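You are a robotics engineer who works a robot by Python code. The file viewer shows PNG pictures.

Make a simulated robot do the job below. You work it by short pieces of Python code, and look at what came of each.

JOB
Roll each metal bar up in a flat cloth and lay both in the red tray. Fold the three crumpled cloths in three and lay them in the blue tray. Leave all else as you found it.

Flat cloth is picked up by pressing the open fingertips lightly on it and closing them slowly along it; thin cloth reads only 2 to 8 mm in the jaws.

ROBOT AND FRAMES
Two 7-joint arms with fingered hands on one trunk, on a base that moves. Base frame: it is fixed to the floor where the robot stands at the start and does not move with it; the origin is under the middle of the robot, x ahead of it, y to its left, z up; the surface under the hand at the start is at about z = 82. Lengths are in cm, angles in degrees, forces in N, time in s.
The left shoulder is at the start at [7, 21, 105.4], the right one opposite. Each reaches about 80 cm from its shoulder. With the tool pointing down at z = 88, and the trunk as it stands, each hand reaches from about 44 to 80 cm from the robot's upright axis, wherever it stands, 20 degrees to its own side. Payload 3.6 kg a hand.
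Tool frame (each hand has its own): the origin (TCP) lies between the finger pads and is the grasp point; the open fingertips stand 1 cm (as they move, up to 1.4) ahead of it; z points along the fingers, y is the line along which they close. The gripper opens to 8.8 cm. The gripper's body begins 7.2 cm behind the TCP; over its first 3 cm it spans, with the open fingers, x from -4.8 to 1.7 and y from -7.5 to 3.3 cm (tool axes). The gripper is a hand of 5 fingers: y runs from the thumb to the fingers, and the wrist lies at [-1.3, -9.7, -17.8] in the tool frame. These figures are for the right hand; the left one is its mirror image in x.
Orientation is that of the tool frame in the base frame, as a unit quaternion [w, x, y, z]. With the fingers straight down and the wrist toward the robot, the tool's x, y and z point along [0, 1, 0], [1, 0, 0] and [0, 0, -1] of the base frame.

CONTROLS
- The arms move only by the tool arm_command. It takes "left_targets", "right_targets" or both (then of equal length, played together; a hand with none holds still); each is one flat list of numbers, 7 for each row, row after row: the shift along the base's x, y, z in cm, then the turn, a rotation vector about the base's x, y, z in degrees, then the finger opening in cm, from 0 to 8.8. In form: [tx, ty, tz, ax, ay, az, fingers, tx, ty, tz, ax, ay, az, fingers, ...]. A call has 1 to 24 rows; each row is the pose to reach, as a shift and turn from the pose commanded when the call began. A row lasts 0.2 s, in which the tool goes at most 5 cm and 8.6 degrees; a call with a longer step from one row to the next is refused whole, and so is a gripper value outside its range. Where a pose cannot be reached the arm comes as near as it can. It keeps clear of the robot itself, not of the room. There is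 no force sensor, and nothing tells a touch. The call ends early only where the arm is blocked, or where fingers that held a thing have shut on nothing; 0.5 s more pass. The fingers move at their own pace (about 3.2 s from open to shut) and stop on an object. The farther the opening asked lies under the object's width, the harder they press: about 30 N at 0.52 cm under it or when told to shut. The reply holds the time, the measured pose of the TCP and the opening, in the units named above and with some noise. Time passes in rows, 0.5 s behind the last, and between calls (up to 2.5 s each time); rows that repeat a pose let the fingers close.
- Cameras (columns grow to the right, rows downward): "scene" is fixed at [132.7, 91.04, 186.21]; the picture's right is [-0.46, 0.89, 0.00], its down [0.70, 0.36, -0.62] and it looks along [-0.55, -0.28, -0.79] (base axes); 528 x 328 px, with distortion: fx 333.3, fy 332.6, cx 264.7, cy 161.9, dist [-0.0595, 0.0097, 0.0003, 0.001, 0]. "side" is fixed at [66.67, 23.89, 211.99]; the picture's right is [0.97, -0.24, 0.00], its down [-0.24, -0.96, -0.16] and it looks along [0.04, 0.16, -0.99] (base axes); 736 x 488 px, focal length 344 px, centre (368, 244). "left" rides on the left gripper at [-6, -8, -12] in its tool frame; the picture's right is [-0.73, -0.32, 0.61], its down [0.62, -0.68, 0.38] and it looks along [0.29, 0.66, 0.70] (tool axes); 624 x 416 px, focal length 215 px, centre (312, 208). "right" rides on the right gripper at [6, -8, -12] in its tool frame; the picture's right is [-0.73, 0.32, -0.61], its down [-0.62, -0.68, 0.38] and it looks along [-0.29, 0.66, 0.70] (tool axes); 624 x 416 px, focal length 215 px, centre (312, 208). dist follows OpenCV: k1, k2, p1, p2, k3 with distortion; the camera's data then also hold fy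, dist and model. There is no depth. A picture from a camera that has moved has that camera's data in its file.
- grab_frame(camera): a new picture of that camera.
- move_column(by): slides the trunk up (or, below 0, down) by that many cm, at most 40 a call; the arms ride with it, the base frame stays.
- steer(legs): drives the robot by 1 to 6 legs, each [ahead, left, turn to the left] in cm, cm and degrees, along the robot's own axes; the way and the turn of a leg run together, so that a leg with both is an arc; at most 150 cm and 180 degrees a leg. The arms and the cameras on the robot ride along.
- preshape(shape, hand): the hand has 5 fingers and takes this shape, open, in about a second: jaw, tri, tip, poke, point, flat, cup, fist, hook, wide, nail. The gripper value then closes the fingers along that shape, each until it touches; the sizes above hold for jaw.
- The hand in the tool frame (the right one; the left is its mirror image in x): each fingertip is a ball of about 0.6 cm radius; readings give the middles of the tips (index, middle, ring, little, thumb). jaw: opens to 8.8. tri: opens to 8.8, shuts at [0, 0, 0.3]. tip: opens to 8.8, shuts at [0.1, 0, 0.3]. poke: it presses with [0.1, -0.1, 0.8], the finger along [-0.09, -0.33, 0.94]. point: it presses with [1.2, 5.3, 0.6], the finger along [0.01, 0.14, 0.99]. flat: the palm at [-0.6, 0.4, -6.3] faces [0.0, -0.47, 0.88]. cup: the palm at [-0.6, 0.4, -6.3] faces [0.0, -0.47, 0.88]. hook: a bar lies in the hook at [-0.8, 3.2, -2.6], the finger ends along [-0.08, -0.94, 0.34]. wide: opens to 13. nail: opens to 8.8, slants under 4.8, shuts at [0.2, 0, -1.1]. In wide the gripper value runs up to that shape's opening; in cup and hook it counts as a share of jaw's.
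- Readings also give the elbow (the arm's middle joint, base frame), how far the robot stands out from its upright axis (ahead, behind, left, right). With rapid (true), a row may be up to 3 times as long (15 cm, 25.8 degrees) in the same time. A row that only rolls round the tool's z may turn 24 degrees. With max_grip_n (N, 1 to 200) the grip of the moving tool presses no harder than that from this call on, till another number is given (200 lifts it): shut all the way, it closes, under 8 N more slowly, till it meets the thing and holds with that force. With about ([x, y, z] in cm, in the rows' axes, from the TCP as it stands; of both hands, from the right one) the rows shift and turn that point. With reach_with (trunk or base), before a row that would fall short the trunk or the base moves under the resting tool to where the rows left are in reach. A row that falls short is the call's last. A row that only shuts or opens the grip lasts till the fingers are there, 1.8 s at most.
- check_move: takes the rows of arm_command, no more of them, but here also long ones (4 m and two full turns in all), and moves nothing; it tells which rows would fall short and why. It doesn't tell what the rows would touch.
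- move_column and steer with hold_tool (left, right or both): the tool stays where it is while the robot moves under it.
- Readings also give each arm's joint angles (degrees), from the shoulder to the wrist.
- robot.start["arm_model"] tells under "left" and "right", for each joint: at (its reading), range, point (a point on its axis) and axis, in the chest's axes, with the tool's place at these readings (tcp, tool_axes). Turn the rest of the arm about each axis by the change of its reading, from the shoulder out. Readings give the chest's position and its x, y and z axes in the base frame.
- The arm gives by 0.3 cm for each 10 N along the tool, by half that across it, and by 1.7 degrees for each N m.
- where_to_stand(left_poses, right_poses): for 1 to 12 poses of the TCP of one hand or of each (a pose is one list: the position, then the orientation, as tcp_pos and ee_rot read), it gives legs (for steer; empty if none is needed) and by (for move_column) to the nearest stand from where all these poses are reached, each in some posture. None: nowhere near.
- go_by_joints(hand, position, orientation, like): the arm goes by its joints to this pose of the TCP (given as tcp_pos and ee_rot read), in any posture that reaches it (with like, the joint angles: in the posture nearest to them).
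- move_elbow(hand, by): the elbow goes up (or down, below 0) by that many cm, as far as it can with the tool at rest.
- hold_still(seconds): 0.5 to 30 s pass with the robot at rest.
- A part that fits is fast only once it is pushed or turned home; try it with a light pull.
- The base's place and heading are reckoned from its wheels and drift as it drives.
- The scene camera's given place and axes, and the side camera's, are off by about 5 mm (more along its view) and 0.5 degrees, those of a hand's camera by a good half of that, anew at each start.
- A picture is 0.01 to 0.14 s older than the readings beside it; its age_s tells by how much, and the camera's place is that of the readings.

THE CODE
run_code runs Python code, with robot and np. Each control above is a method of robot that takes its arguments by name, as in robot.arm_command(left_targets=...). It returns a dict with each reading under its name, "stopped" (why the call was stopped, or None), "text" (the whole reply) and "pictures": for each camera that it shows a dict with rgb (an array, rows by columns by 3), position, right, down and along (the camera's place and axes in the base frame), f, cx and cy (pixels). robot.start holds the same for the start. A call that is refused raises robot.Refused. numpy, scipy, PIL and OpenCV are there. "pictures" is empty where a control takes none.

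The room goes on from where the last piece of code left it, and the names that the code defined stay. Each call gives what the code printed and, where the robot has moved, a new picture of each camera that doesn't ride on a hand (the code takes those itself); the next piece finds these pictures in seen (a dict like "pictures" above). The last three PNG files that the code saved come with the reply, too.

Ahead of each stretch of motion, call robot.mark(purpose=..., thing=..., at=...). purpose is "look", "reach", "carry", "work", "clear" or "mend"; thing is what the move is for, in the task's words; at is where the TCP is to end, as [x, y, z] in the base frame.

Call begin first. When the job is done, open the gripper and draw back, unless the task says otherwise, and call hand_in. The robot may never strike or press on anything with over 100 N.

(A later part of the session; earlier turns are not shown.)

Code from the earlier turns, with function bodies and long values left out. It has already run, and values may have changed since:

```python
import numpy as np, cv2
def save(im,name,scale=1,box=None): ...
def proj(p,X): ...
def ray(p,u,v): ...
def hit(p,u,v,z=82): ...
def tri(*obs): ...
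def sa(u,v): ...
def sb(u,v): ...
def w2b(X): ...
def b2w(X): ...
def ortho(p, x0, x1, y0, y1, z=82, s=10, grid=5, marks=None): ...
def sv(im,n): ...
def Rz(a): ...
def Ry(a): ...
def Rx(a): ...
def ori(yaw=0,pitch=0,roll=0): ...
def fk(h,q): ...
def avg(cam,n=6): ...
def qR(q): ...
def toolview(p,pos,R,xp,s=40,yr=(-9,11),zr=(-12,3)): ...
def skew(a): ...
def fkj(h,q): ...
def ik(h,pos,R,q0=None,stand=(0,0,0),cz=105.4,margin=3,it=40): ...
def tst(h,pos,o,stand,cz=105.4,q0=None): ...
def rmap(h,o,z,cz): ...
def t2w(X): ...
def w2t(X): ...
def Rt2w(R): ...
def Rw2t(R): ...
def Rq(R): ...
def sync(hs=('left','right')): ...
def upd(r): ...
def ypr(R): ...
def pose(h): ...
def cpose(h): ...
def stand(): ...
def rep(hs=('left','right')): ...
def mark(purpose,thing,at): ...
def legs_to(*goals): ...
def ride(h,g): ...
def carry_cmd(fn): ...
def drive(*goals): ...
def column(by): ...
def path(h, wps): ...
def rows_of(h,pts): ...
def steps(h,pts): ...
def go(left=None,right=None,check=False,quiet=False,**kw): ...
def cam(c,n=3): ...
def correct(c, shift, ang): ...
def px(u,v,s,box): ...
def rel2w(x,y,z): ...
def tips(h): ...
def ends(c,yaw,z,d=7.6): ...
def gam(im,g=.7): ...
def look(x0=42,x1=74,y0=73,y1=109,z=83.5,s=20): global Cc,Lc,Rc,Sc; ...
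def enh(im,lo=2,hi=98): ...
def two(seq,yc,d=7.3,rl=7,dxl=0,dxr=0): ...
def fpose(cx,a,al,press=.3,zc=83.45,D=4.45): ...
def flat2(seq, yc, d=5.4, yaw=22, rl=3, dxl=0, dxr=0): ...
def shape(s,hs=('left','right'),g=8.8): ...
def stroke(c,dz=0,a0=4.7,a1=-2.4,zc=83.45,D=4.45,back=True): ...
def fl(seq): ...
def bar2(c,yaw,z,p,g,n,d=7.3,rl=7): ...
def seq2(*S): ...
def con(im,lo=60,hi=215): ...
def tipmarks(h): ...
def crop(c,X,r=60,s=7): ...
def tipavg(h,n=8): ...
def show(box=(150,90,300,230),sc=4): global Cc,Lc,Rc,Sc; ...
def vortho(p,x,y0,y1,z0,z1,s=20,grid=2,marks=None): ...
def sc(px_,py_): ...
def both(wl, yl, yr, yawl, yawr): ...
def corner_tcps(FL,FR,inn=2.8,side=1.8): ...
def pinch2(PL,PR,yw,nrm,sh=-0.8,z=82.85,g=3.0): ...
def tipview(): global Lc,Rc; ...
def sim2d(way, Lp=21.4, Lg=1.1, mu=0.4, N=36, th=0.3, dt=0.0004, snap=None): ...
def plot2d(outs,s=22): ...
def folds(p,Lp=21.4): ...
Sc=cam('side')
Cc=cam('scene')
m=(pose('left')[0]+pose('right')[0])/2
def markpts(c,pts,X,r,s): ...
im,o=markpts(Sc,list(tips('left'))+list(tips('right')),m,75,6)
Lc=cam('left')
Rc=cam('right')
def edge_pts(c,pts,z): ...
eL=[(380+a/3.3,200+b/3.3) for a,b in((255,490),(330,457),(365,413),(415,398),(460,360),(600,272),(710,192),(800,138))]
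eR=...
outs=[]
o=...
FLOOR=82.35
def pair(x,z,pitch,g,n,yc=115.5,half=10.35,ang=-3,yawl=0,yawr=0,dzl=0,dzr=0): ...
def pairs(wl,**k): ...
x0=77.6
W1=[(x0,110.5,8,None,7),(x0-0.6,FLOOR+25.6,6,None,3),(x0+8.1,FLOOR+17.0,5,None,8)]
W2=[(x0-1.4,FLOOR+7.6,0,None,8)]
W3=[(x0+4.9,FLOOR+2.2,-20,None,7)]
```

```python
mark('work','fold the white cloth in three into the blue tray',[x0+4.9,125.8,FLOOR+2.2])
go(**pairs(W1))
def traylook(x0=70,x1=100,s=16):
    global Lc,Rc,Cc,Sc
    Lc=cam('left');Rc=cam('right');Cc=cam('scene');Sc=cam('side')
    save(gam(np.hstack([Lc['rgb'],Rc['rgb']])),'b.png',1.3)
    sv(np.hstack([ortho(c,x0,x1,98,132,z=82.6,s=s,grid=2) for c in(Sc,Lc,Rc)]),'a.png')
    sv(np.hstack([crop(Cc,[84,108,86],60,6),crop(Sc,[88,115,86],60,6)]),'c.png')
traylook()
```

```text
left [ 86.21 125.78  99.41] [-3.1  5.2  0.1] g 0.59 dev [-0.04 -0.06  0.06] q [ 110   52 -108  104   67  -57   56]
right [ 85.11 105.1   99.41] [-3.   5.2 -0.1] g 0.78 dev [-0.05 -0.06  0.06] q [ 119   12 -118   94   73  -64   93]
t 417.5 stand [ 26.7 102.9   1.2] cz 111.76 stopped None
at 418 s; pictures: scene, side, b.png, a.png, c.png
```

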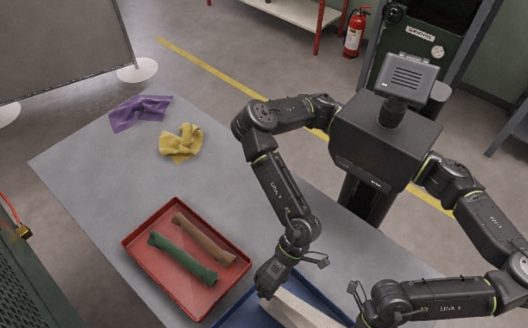

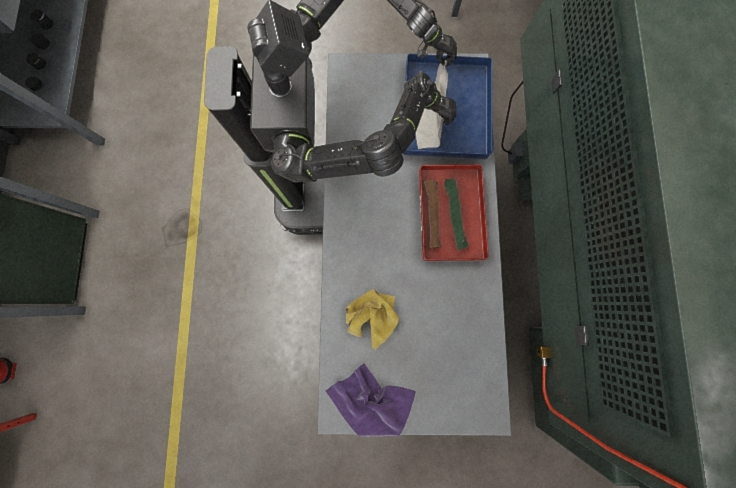

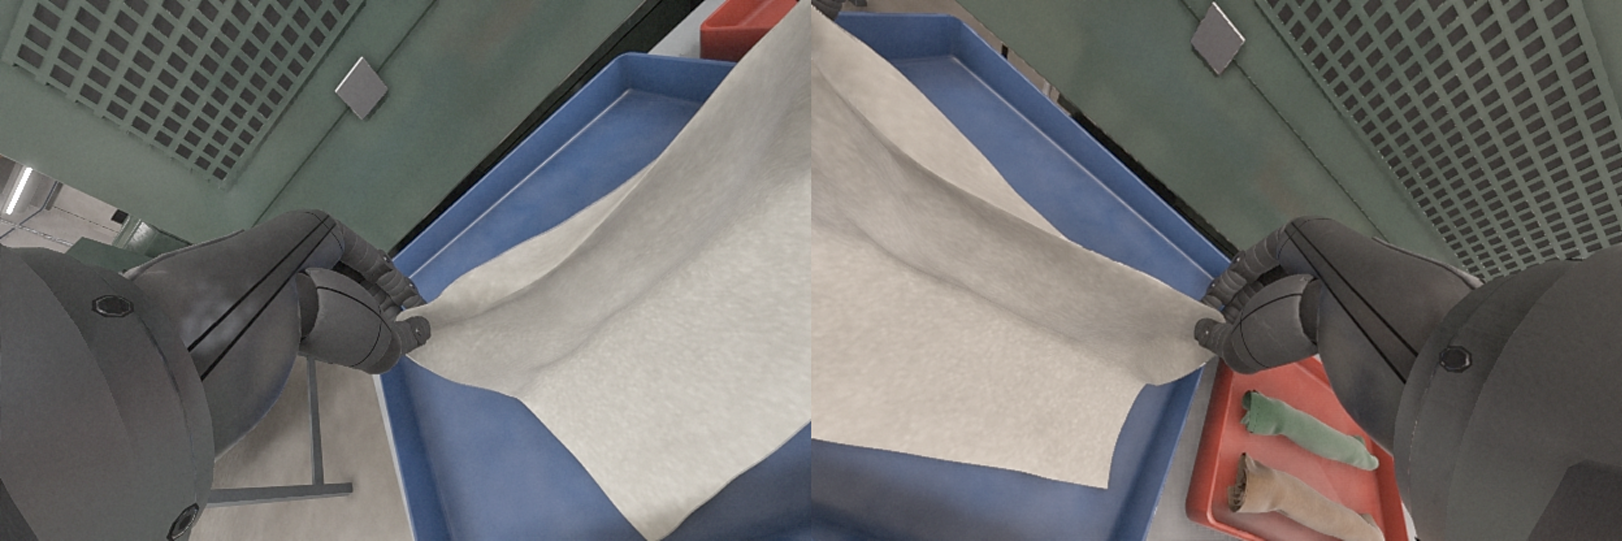

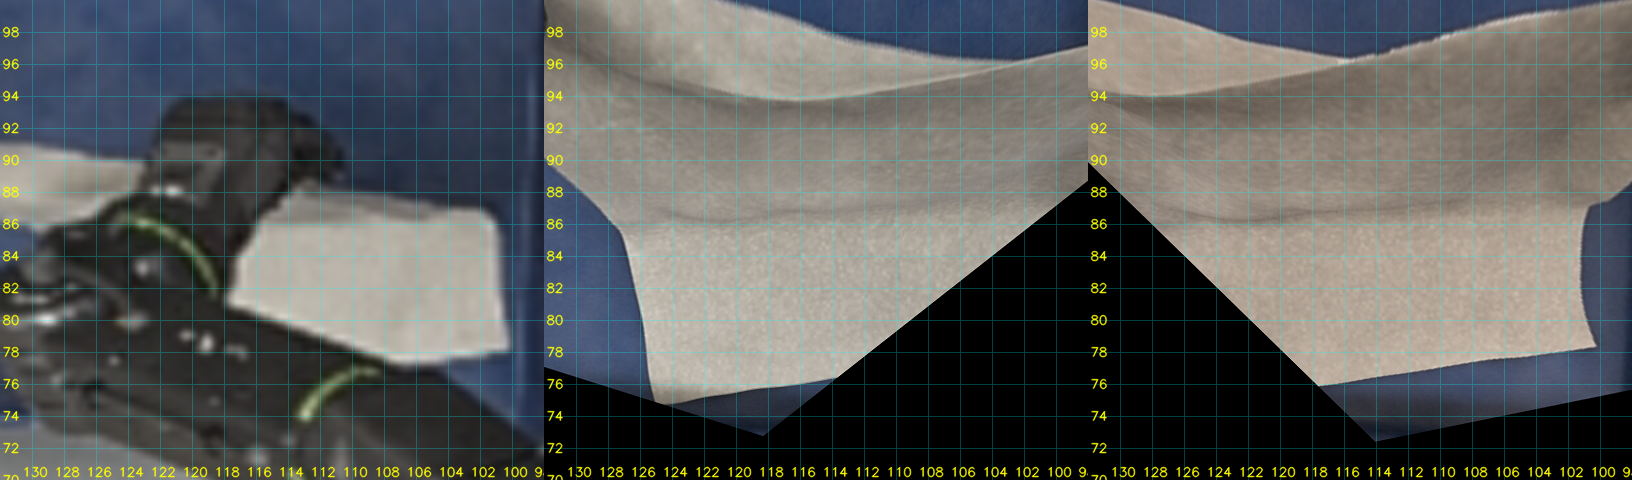

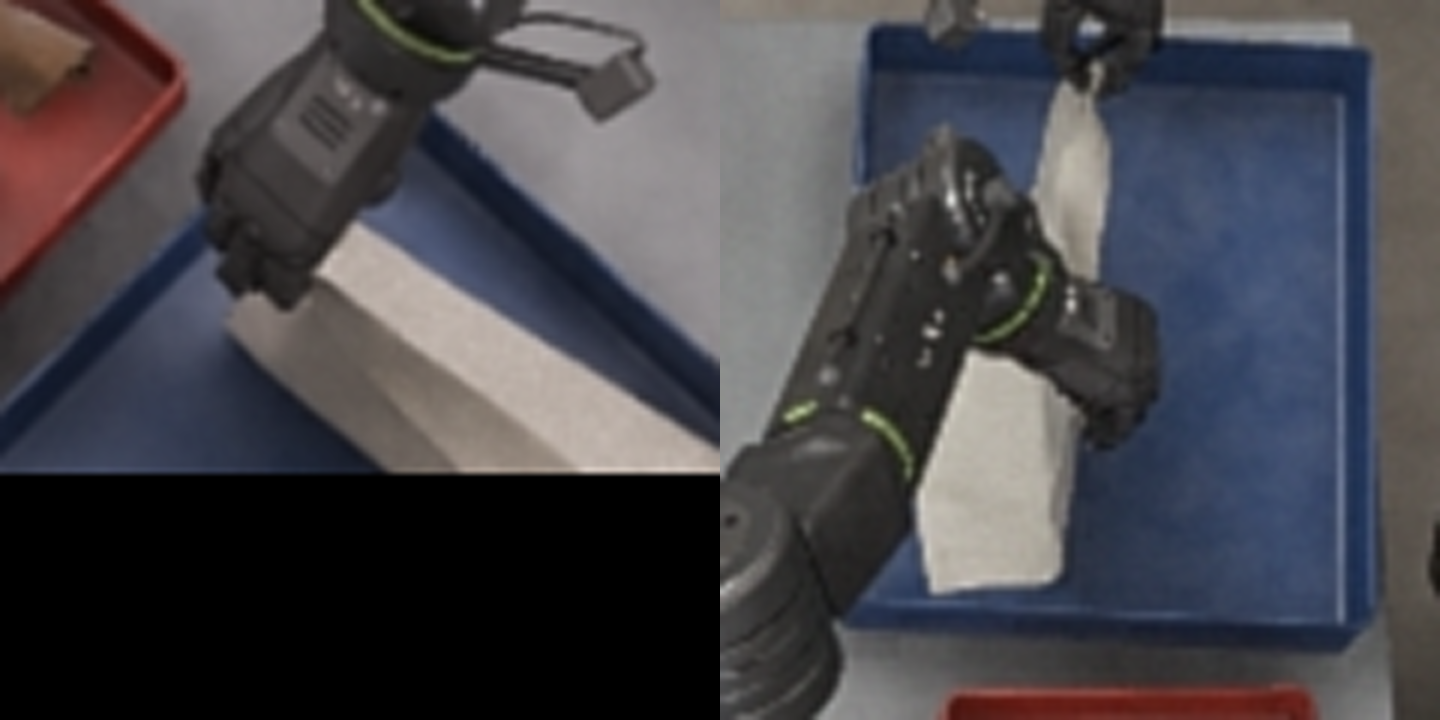

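```python
go(**pairs([(91,FLOOR+17.1,12,None,4),(97.2,FLOOR+17.1,20,None,6)],dzl=2.4))
traylook(76,106)
```

```text
left [ 97.72 125.78 101.89] [-3.1 20.1 -0. ] g 0.59 dev [-0.03 -0.05  0.04] q [ 105   42 -106   82   58  -42   56]
right [ 96.59 105.1   99.43] [-3.1 19.9 -0.1] g 0.78 dev [-0.07 -0.06 -0.02] q [ 108    7 -116   72   54  -59   89]
t 420.8 stand [ 26.7 102.9   1.2] cz 111.71 stopped None
at 421 s; pictures: scene, side, b.png, a.png, c.png
```

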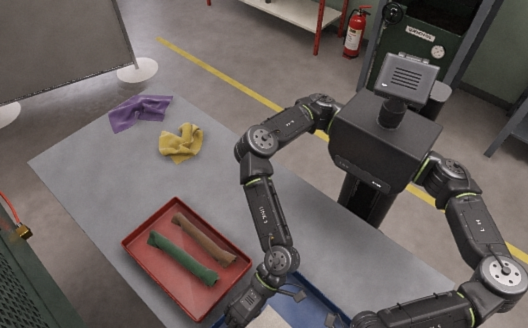

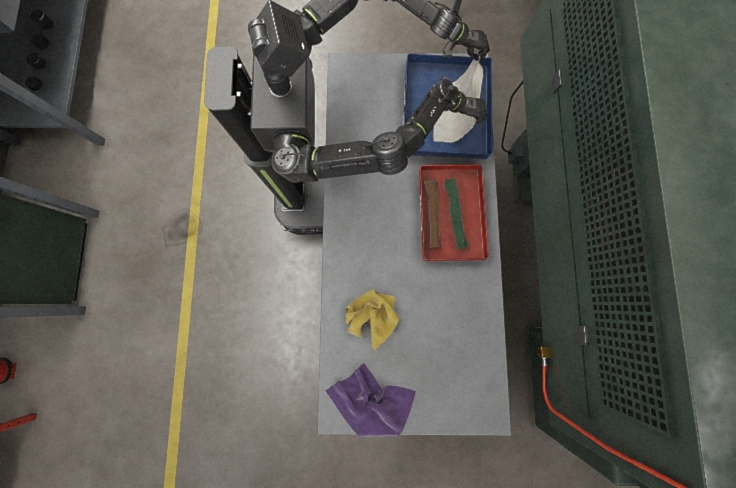

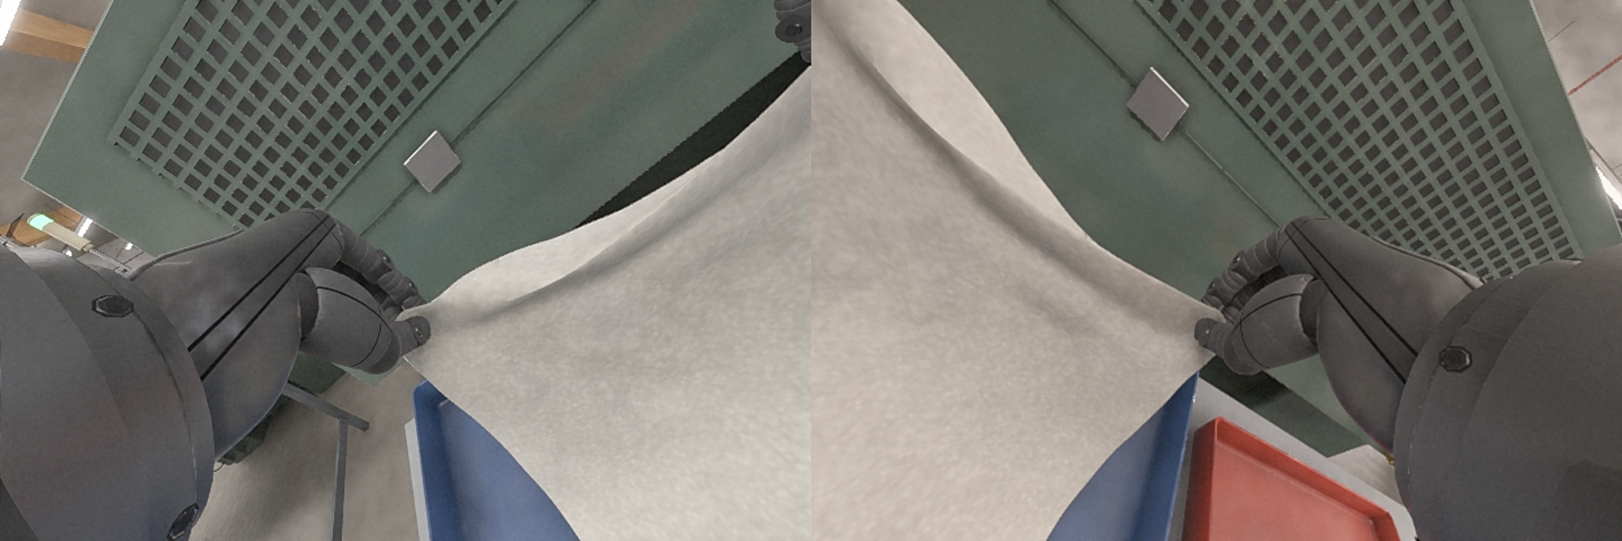

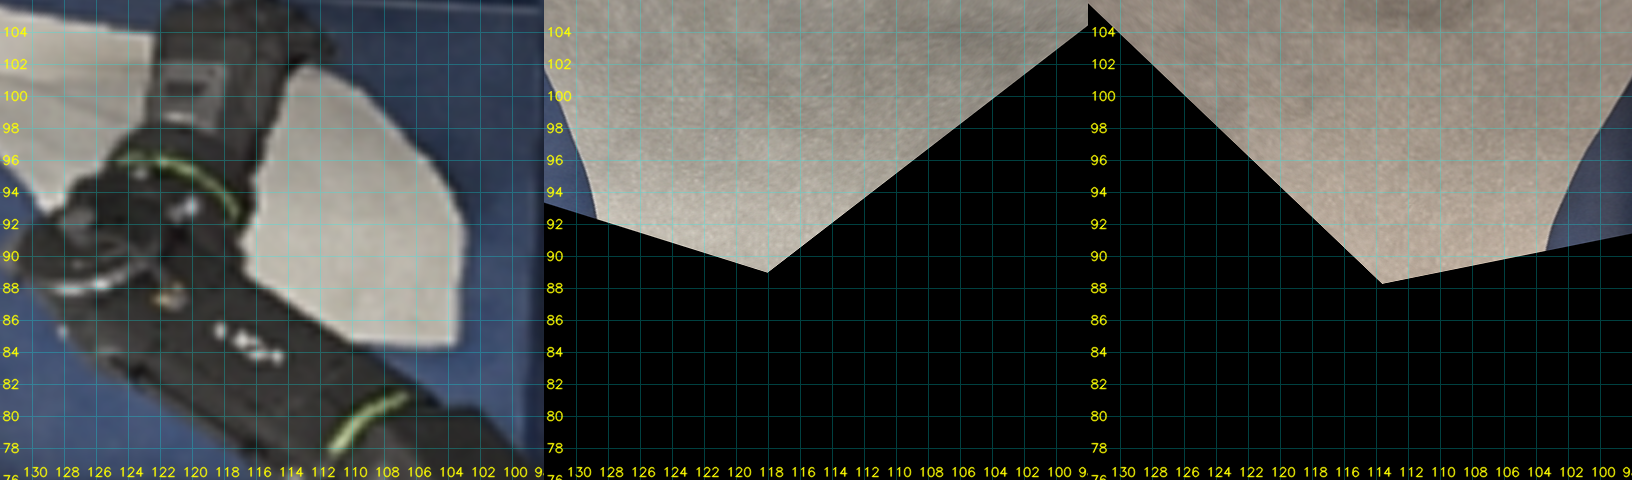

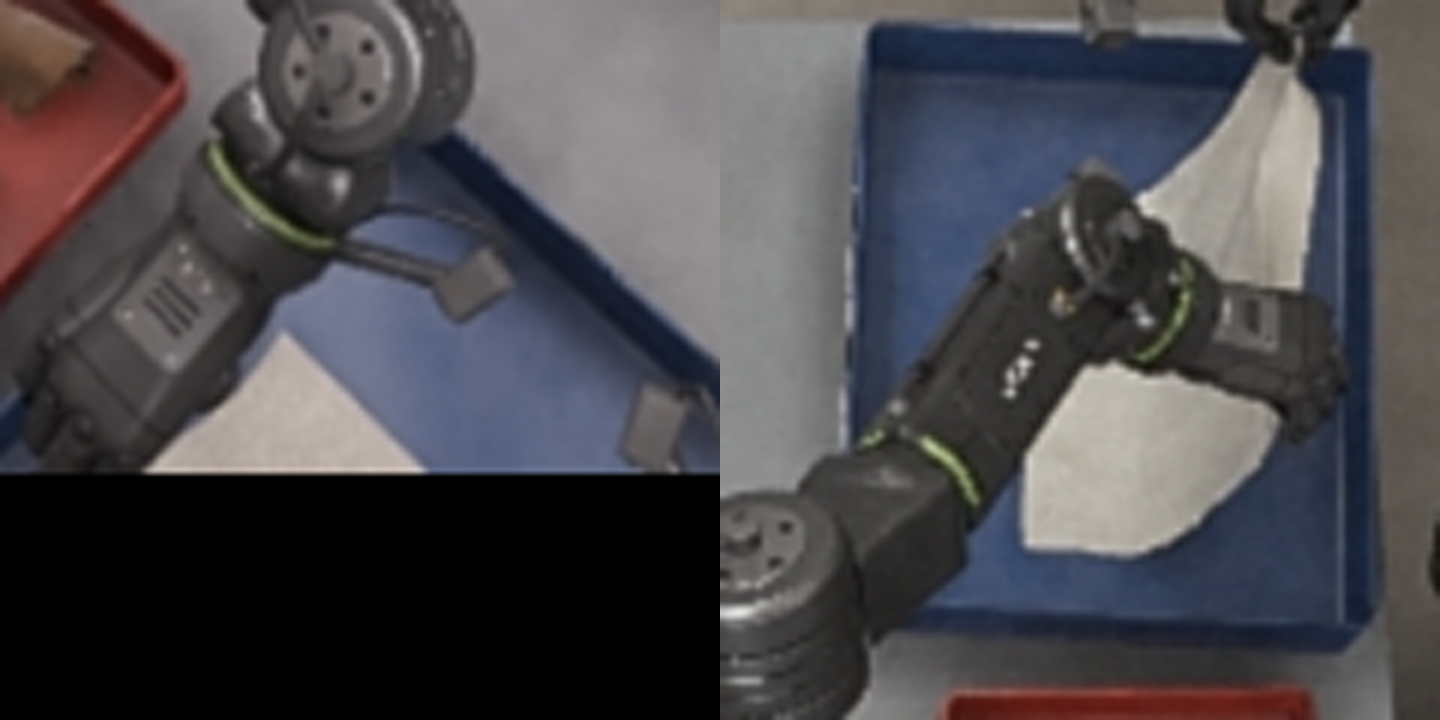

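```python
W2=[(93.8,FLOOR+17.0,14,None,3),(84.2,FLOOR+7.3,2,None,9)]
go(**pairs(W2,dzl=2.4))
traylook(76,106)
```

```text
left [ 84.7  125.77  92.07] [-3.1  1.9  0. ] g 0.59 dev [-0.04 -0.06  0.02] q [ 103   53 -110  106   61  -54   61]
right [ 83.64 105.07  89.63] [-3.2  2.  -0. ] g 0.78 dev [-0.02 -0.09 -0.02] q [ 105   13 -116   95   60  -66   99]
t 423.9 stand [ 26.7 102.9   1.2] cz 111.75 stopped None
at 424 s; pictures: scene, side, b.png, a.png, c.png
```

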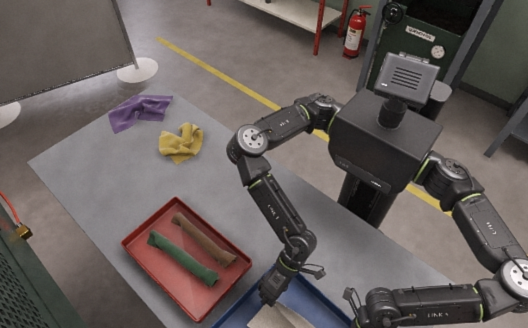

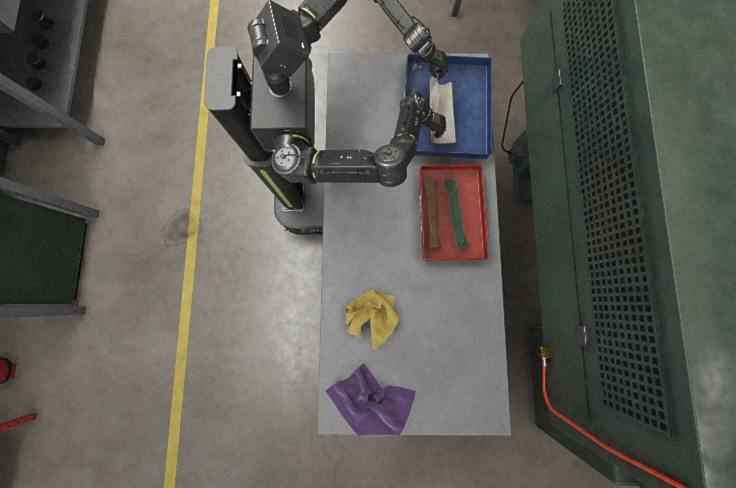

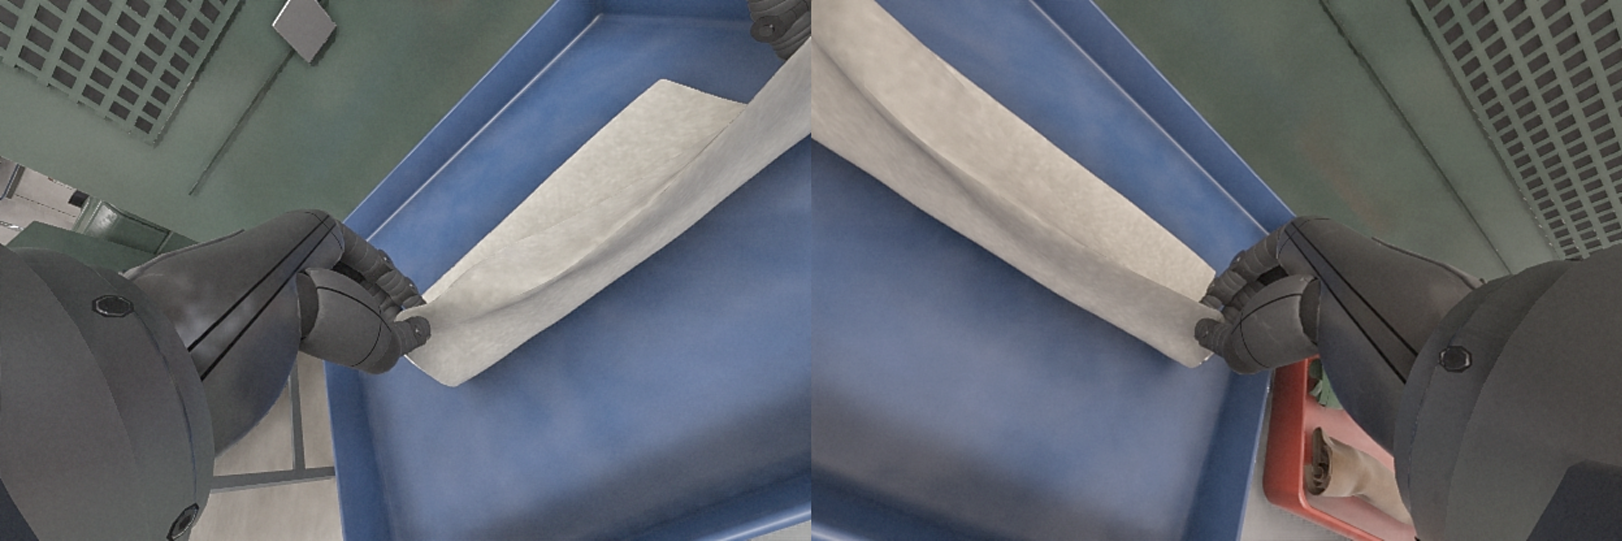

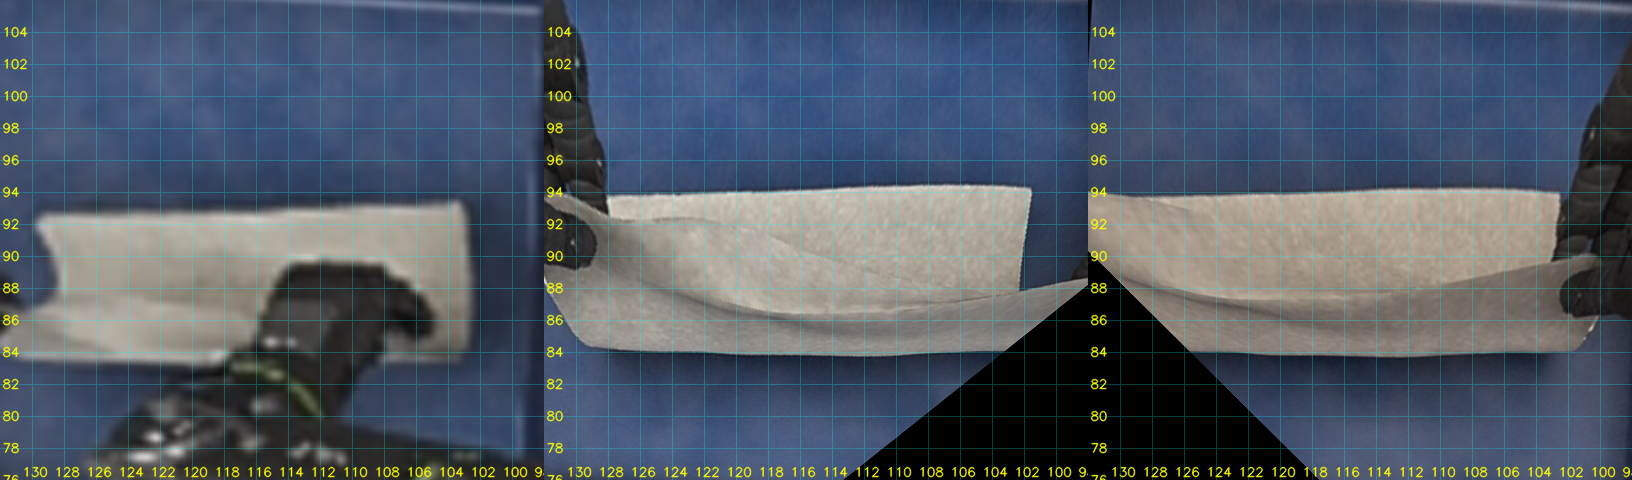

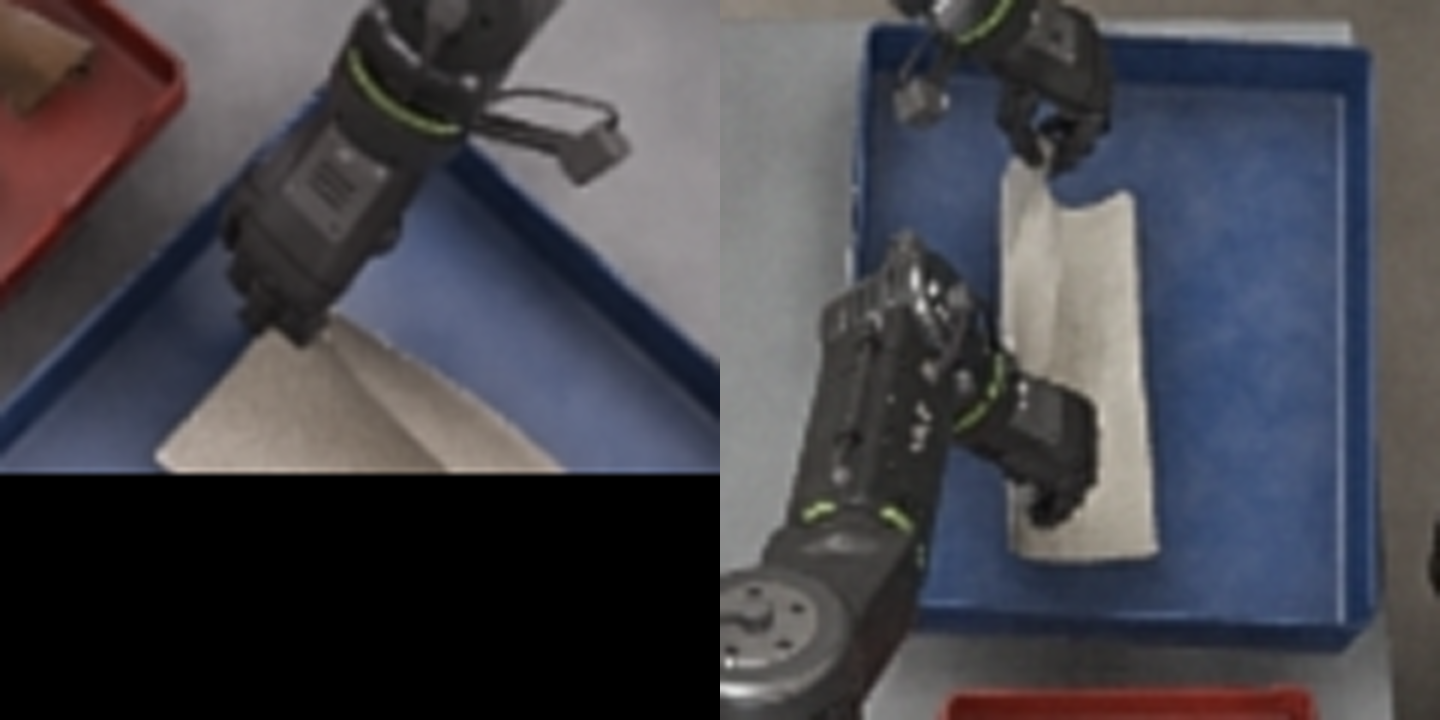

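```python
Sc=cam('side',10);Cc=cam('scene',8);Lc=cam('left',4);Rc=cam('right',4)
im,oS=markpts(Sc,list(tips('left')[[0,4]]),[87,126,86],30,12);im2,oC=markpts(Cc,list(tips('right')[[0,4]]),[86,104,85],30,12)
sv(np.hstack([con(im),con(im2)]),'c.png')
im,oL=markpts(Lc,[],[84.5,127,87],70,6);im2,oR=markpts(Rc,[],[84,104,86],70,6)
sv(np.hstack([gam(im),gam(im2)]),'b.png');print(oS,oC,oL,oR)
```

```text
(np.float64(410.0), np.float64(54.0)) (np.float64(236.0), np.float64(276.0)) (np.float64(273.0), np.float64(205.0)) (np.float64(222.0), np.float64(194.0))
at 424 s; pictures: c.png, b.png
```

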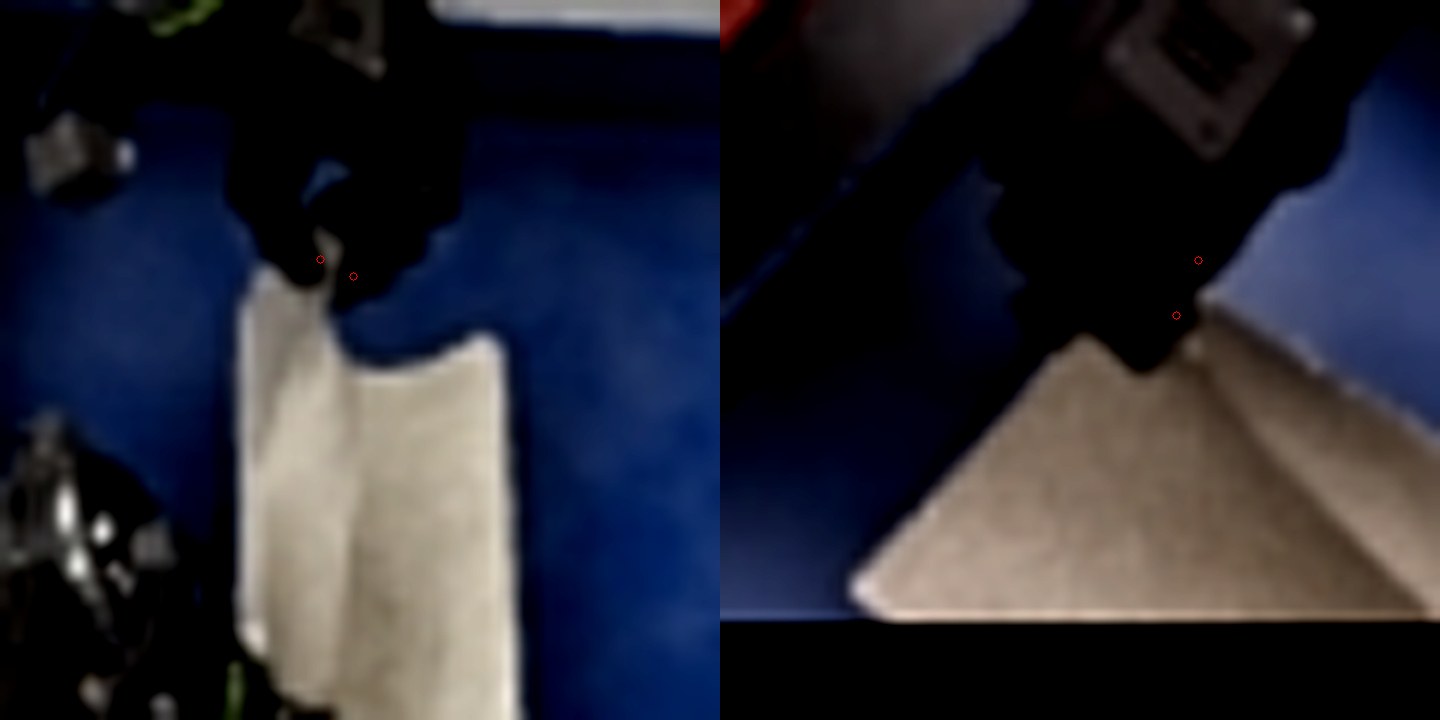

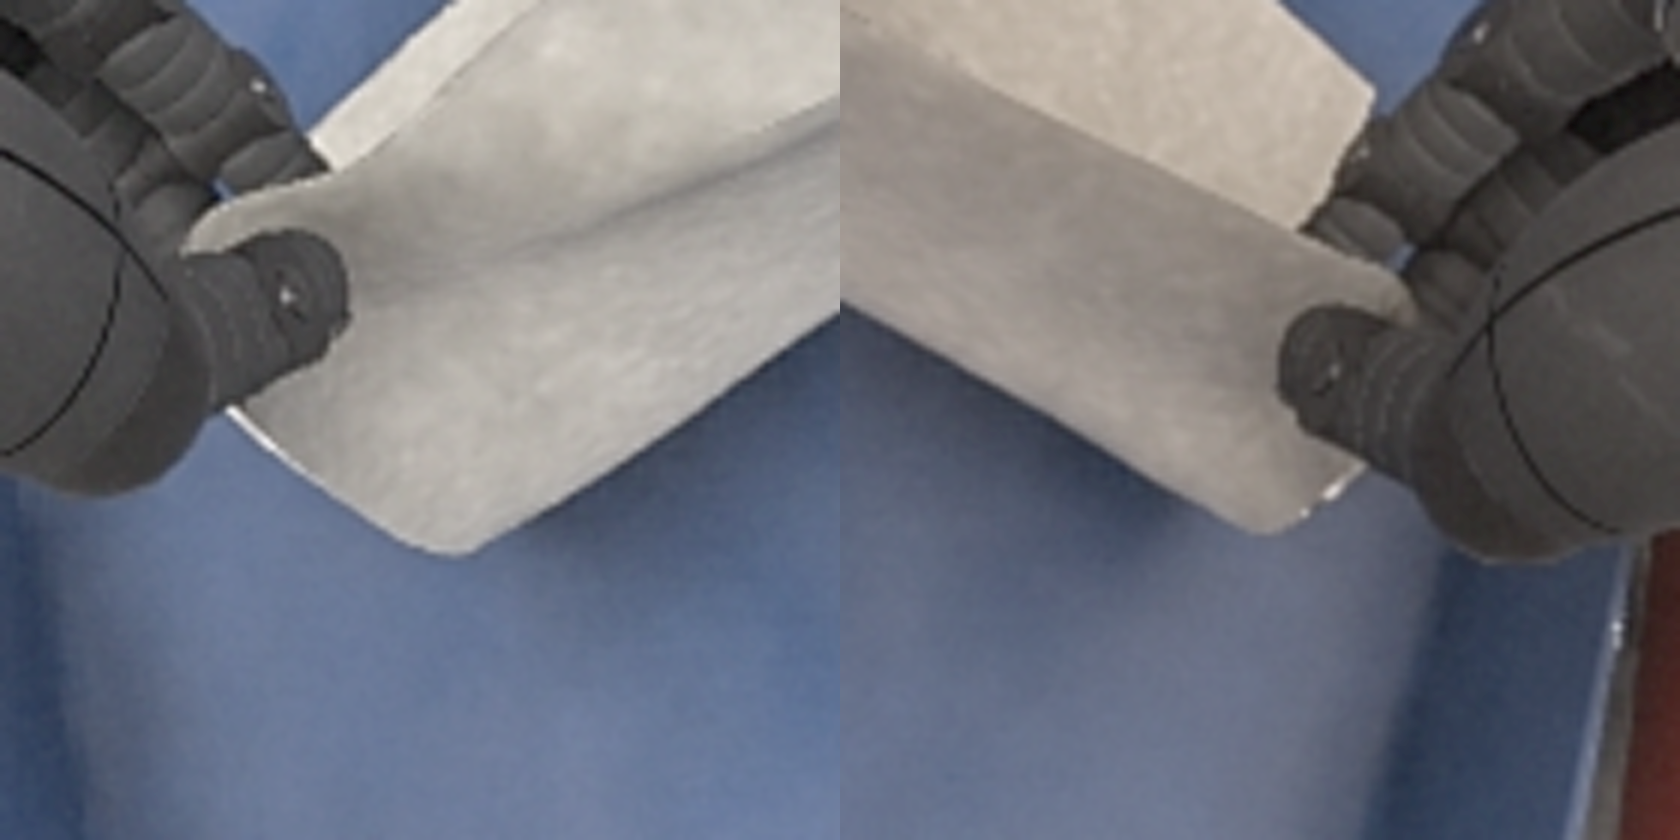

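```python
L3=[((88.2,125.6,88.6),(-1,-6),None,4),((91.0,125.5,85.2),(0,-14),None,4)]
R3=[((86.5,105.0,87.4),(-1,-6),None,4),((88.9,104.9,85.0),(0,-14),None,4)]
r=go(left=L3,right=R3,check=True)
if 'every row is in reach' in r['text']:
    go(left=L3,right=R3);traylook(76,106)
```

```text
left rows 8 max step 1.3 cm 2.1 deg
right rows 8 max step 0.9 cm 2.1 deg
every row is in reach
left fingertips at the last pose, as now bent (base frame): [[119.7, 101.1, 84.8], [119.9, 102.3, 84.9], [120.0, 103.8, 85.2], [120.7, 104.9, 86.1], [118.8, 101.7, 85.3]]
right fingertips at the last pose, as now bent (base frame): [[113.2, 82.4, 84.6], [112.8, 80.9, 84.5], [112.2, 79.7, 84.9], [112.3, 78.5, 85.8], [112.0, 82.1, 85.1]]
left [ 90.99 125.41  85.19] [ -0.1 -13.9  -0.2] g 0.59 dev [-0.01 -0.09 -0.01] q [  94   34 -110   69   84  -55   39]
right [ 88.85 104.84  85.06] [ -0.3 -13.9  -0.1] g 0.41 dev [-0.05 -0.06  0.06] q [  94    7 -111   64   81  -62   65]
t 426.3 stand [ 26.7 102.9   1.2] cz 111.63 stopped None
at 426 s; pictures: scene, side, b.png, a.png, c.png
```

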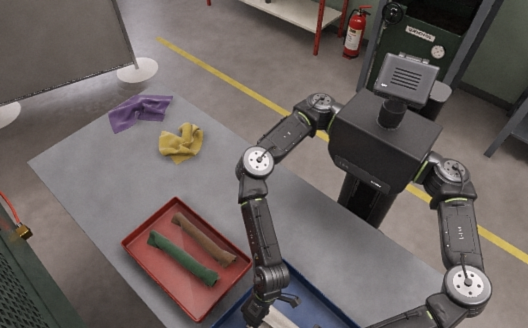

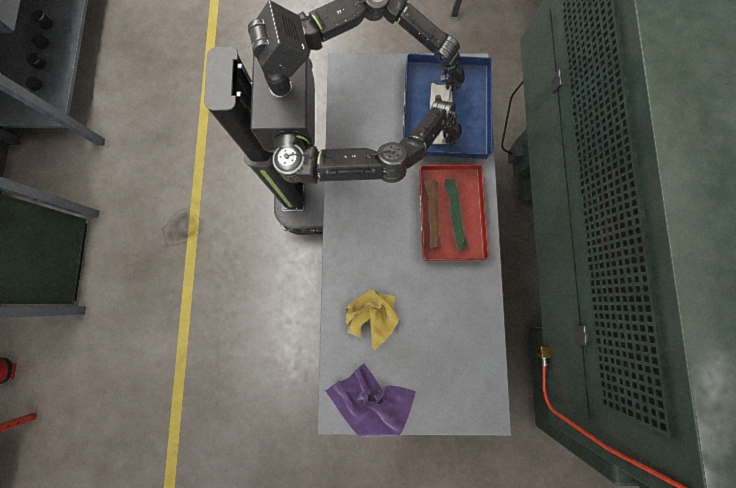

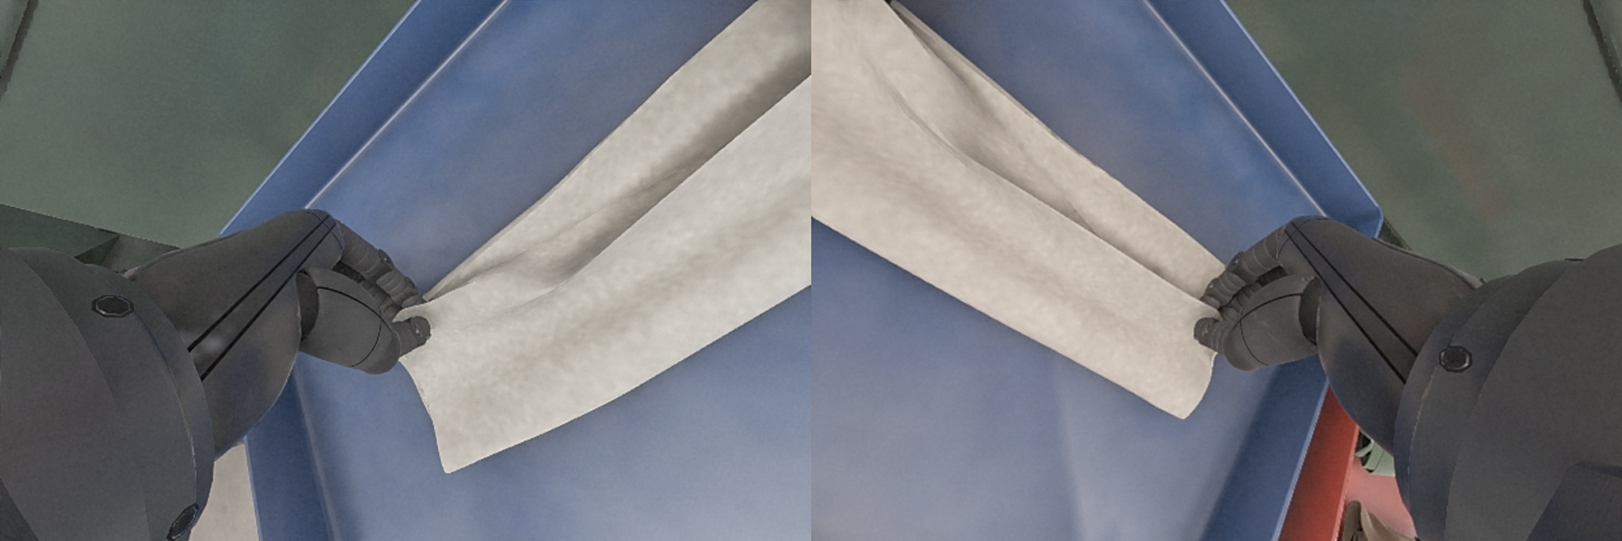

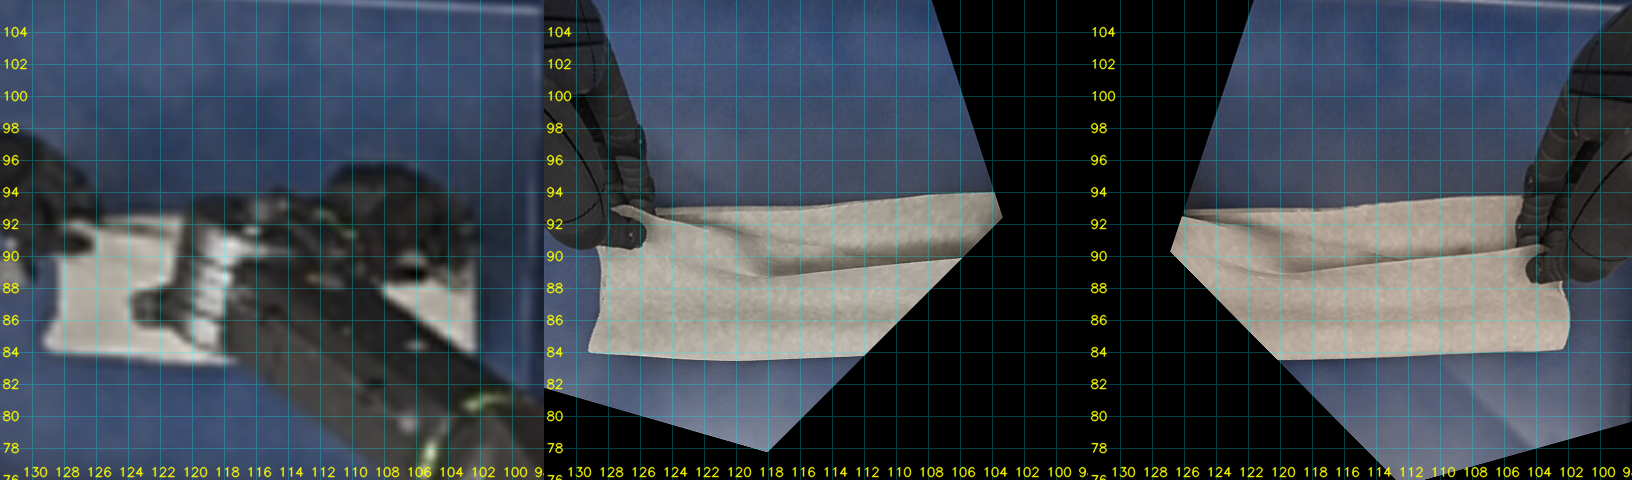

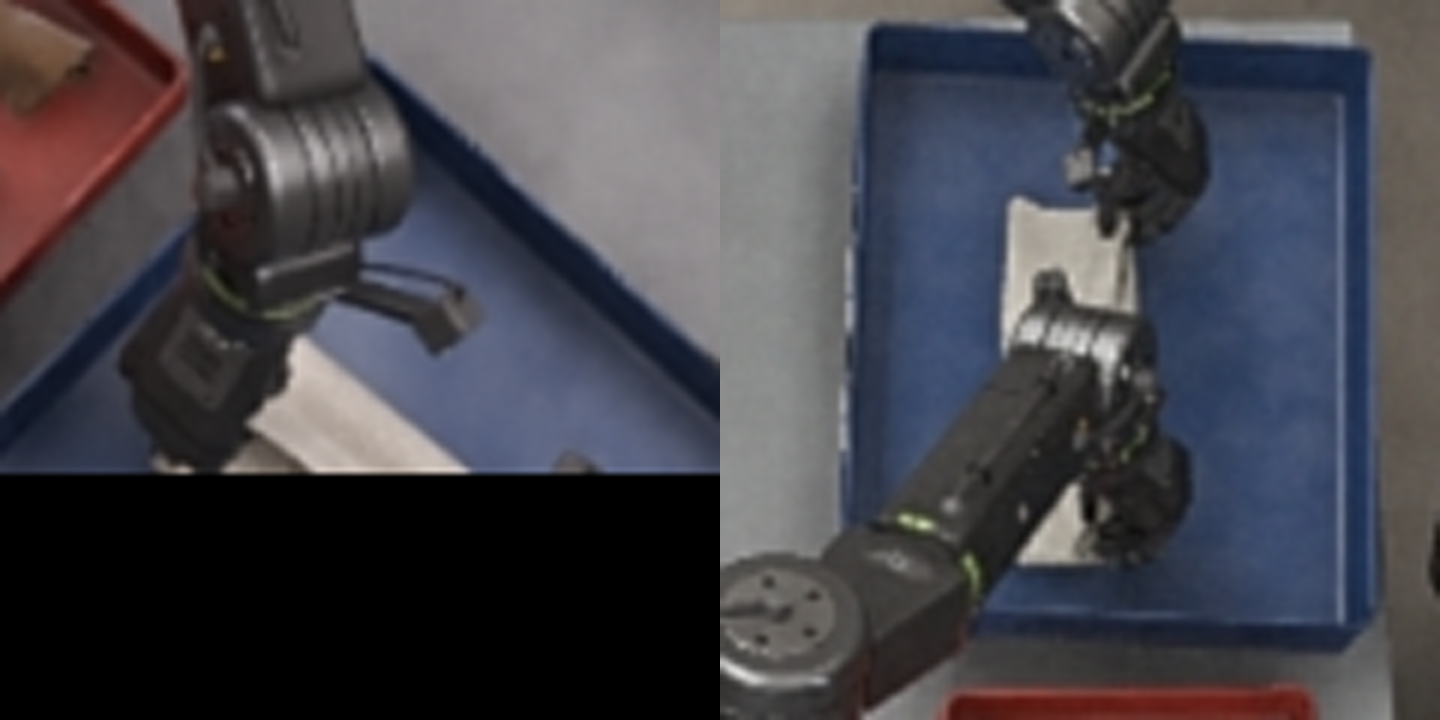

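```python
mark('clear','white cloth, let go',[90,125.5,95])
go(left=[((92.2,125.5,85.2),(0,-10),2.6,5),((92.5,125.5,88),(0,-6),3.4,2),((88,125.5,96),(0,4),3.6,4)],
   right=[((90.4,104.9,84.8),(0,-10),3.2,5),((91,104.9,87.6),(0,-6),3.6,2),((87.5,104.9,96),(0,4),3.6,4)])
traylook(76,106)
```

```text
left [ 87.96 125.4   96.02] [-0.1  3.9 -0.1] g 3.58 dev [-0.04 -0.1   0.02] q [ 107   48 -110   99   65  -56   60]
right [ 87.42 104.85  96.03] [ 0.   4.  -0.1] g 3.43 dev [-0.08 -0.05  0.03] q [ 110   14 -113   89   67  -64   86]
t 429.7 stand [ 26.7 102.9   1.2] cz 111.64 stopped None
at 430 s; pictures: scene, side, b.png, a.png, c.png
```

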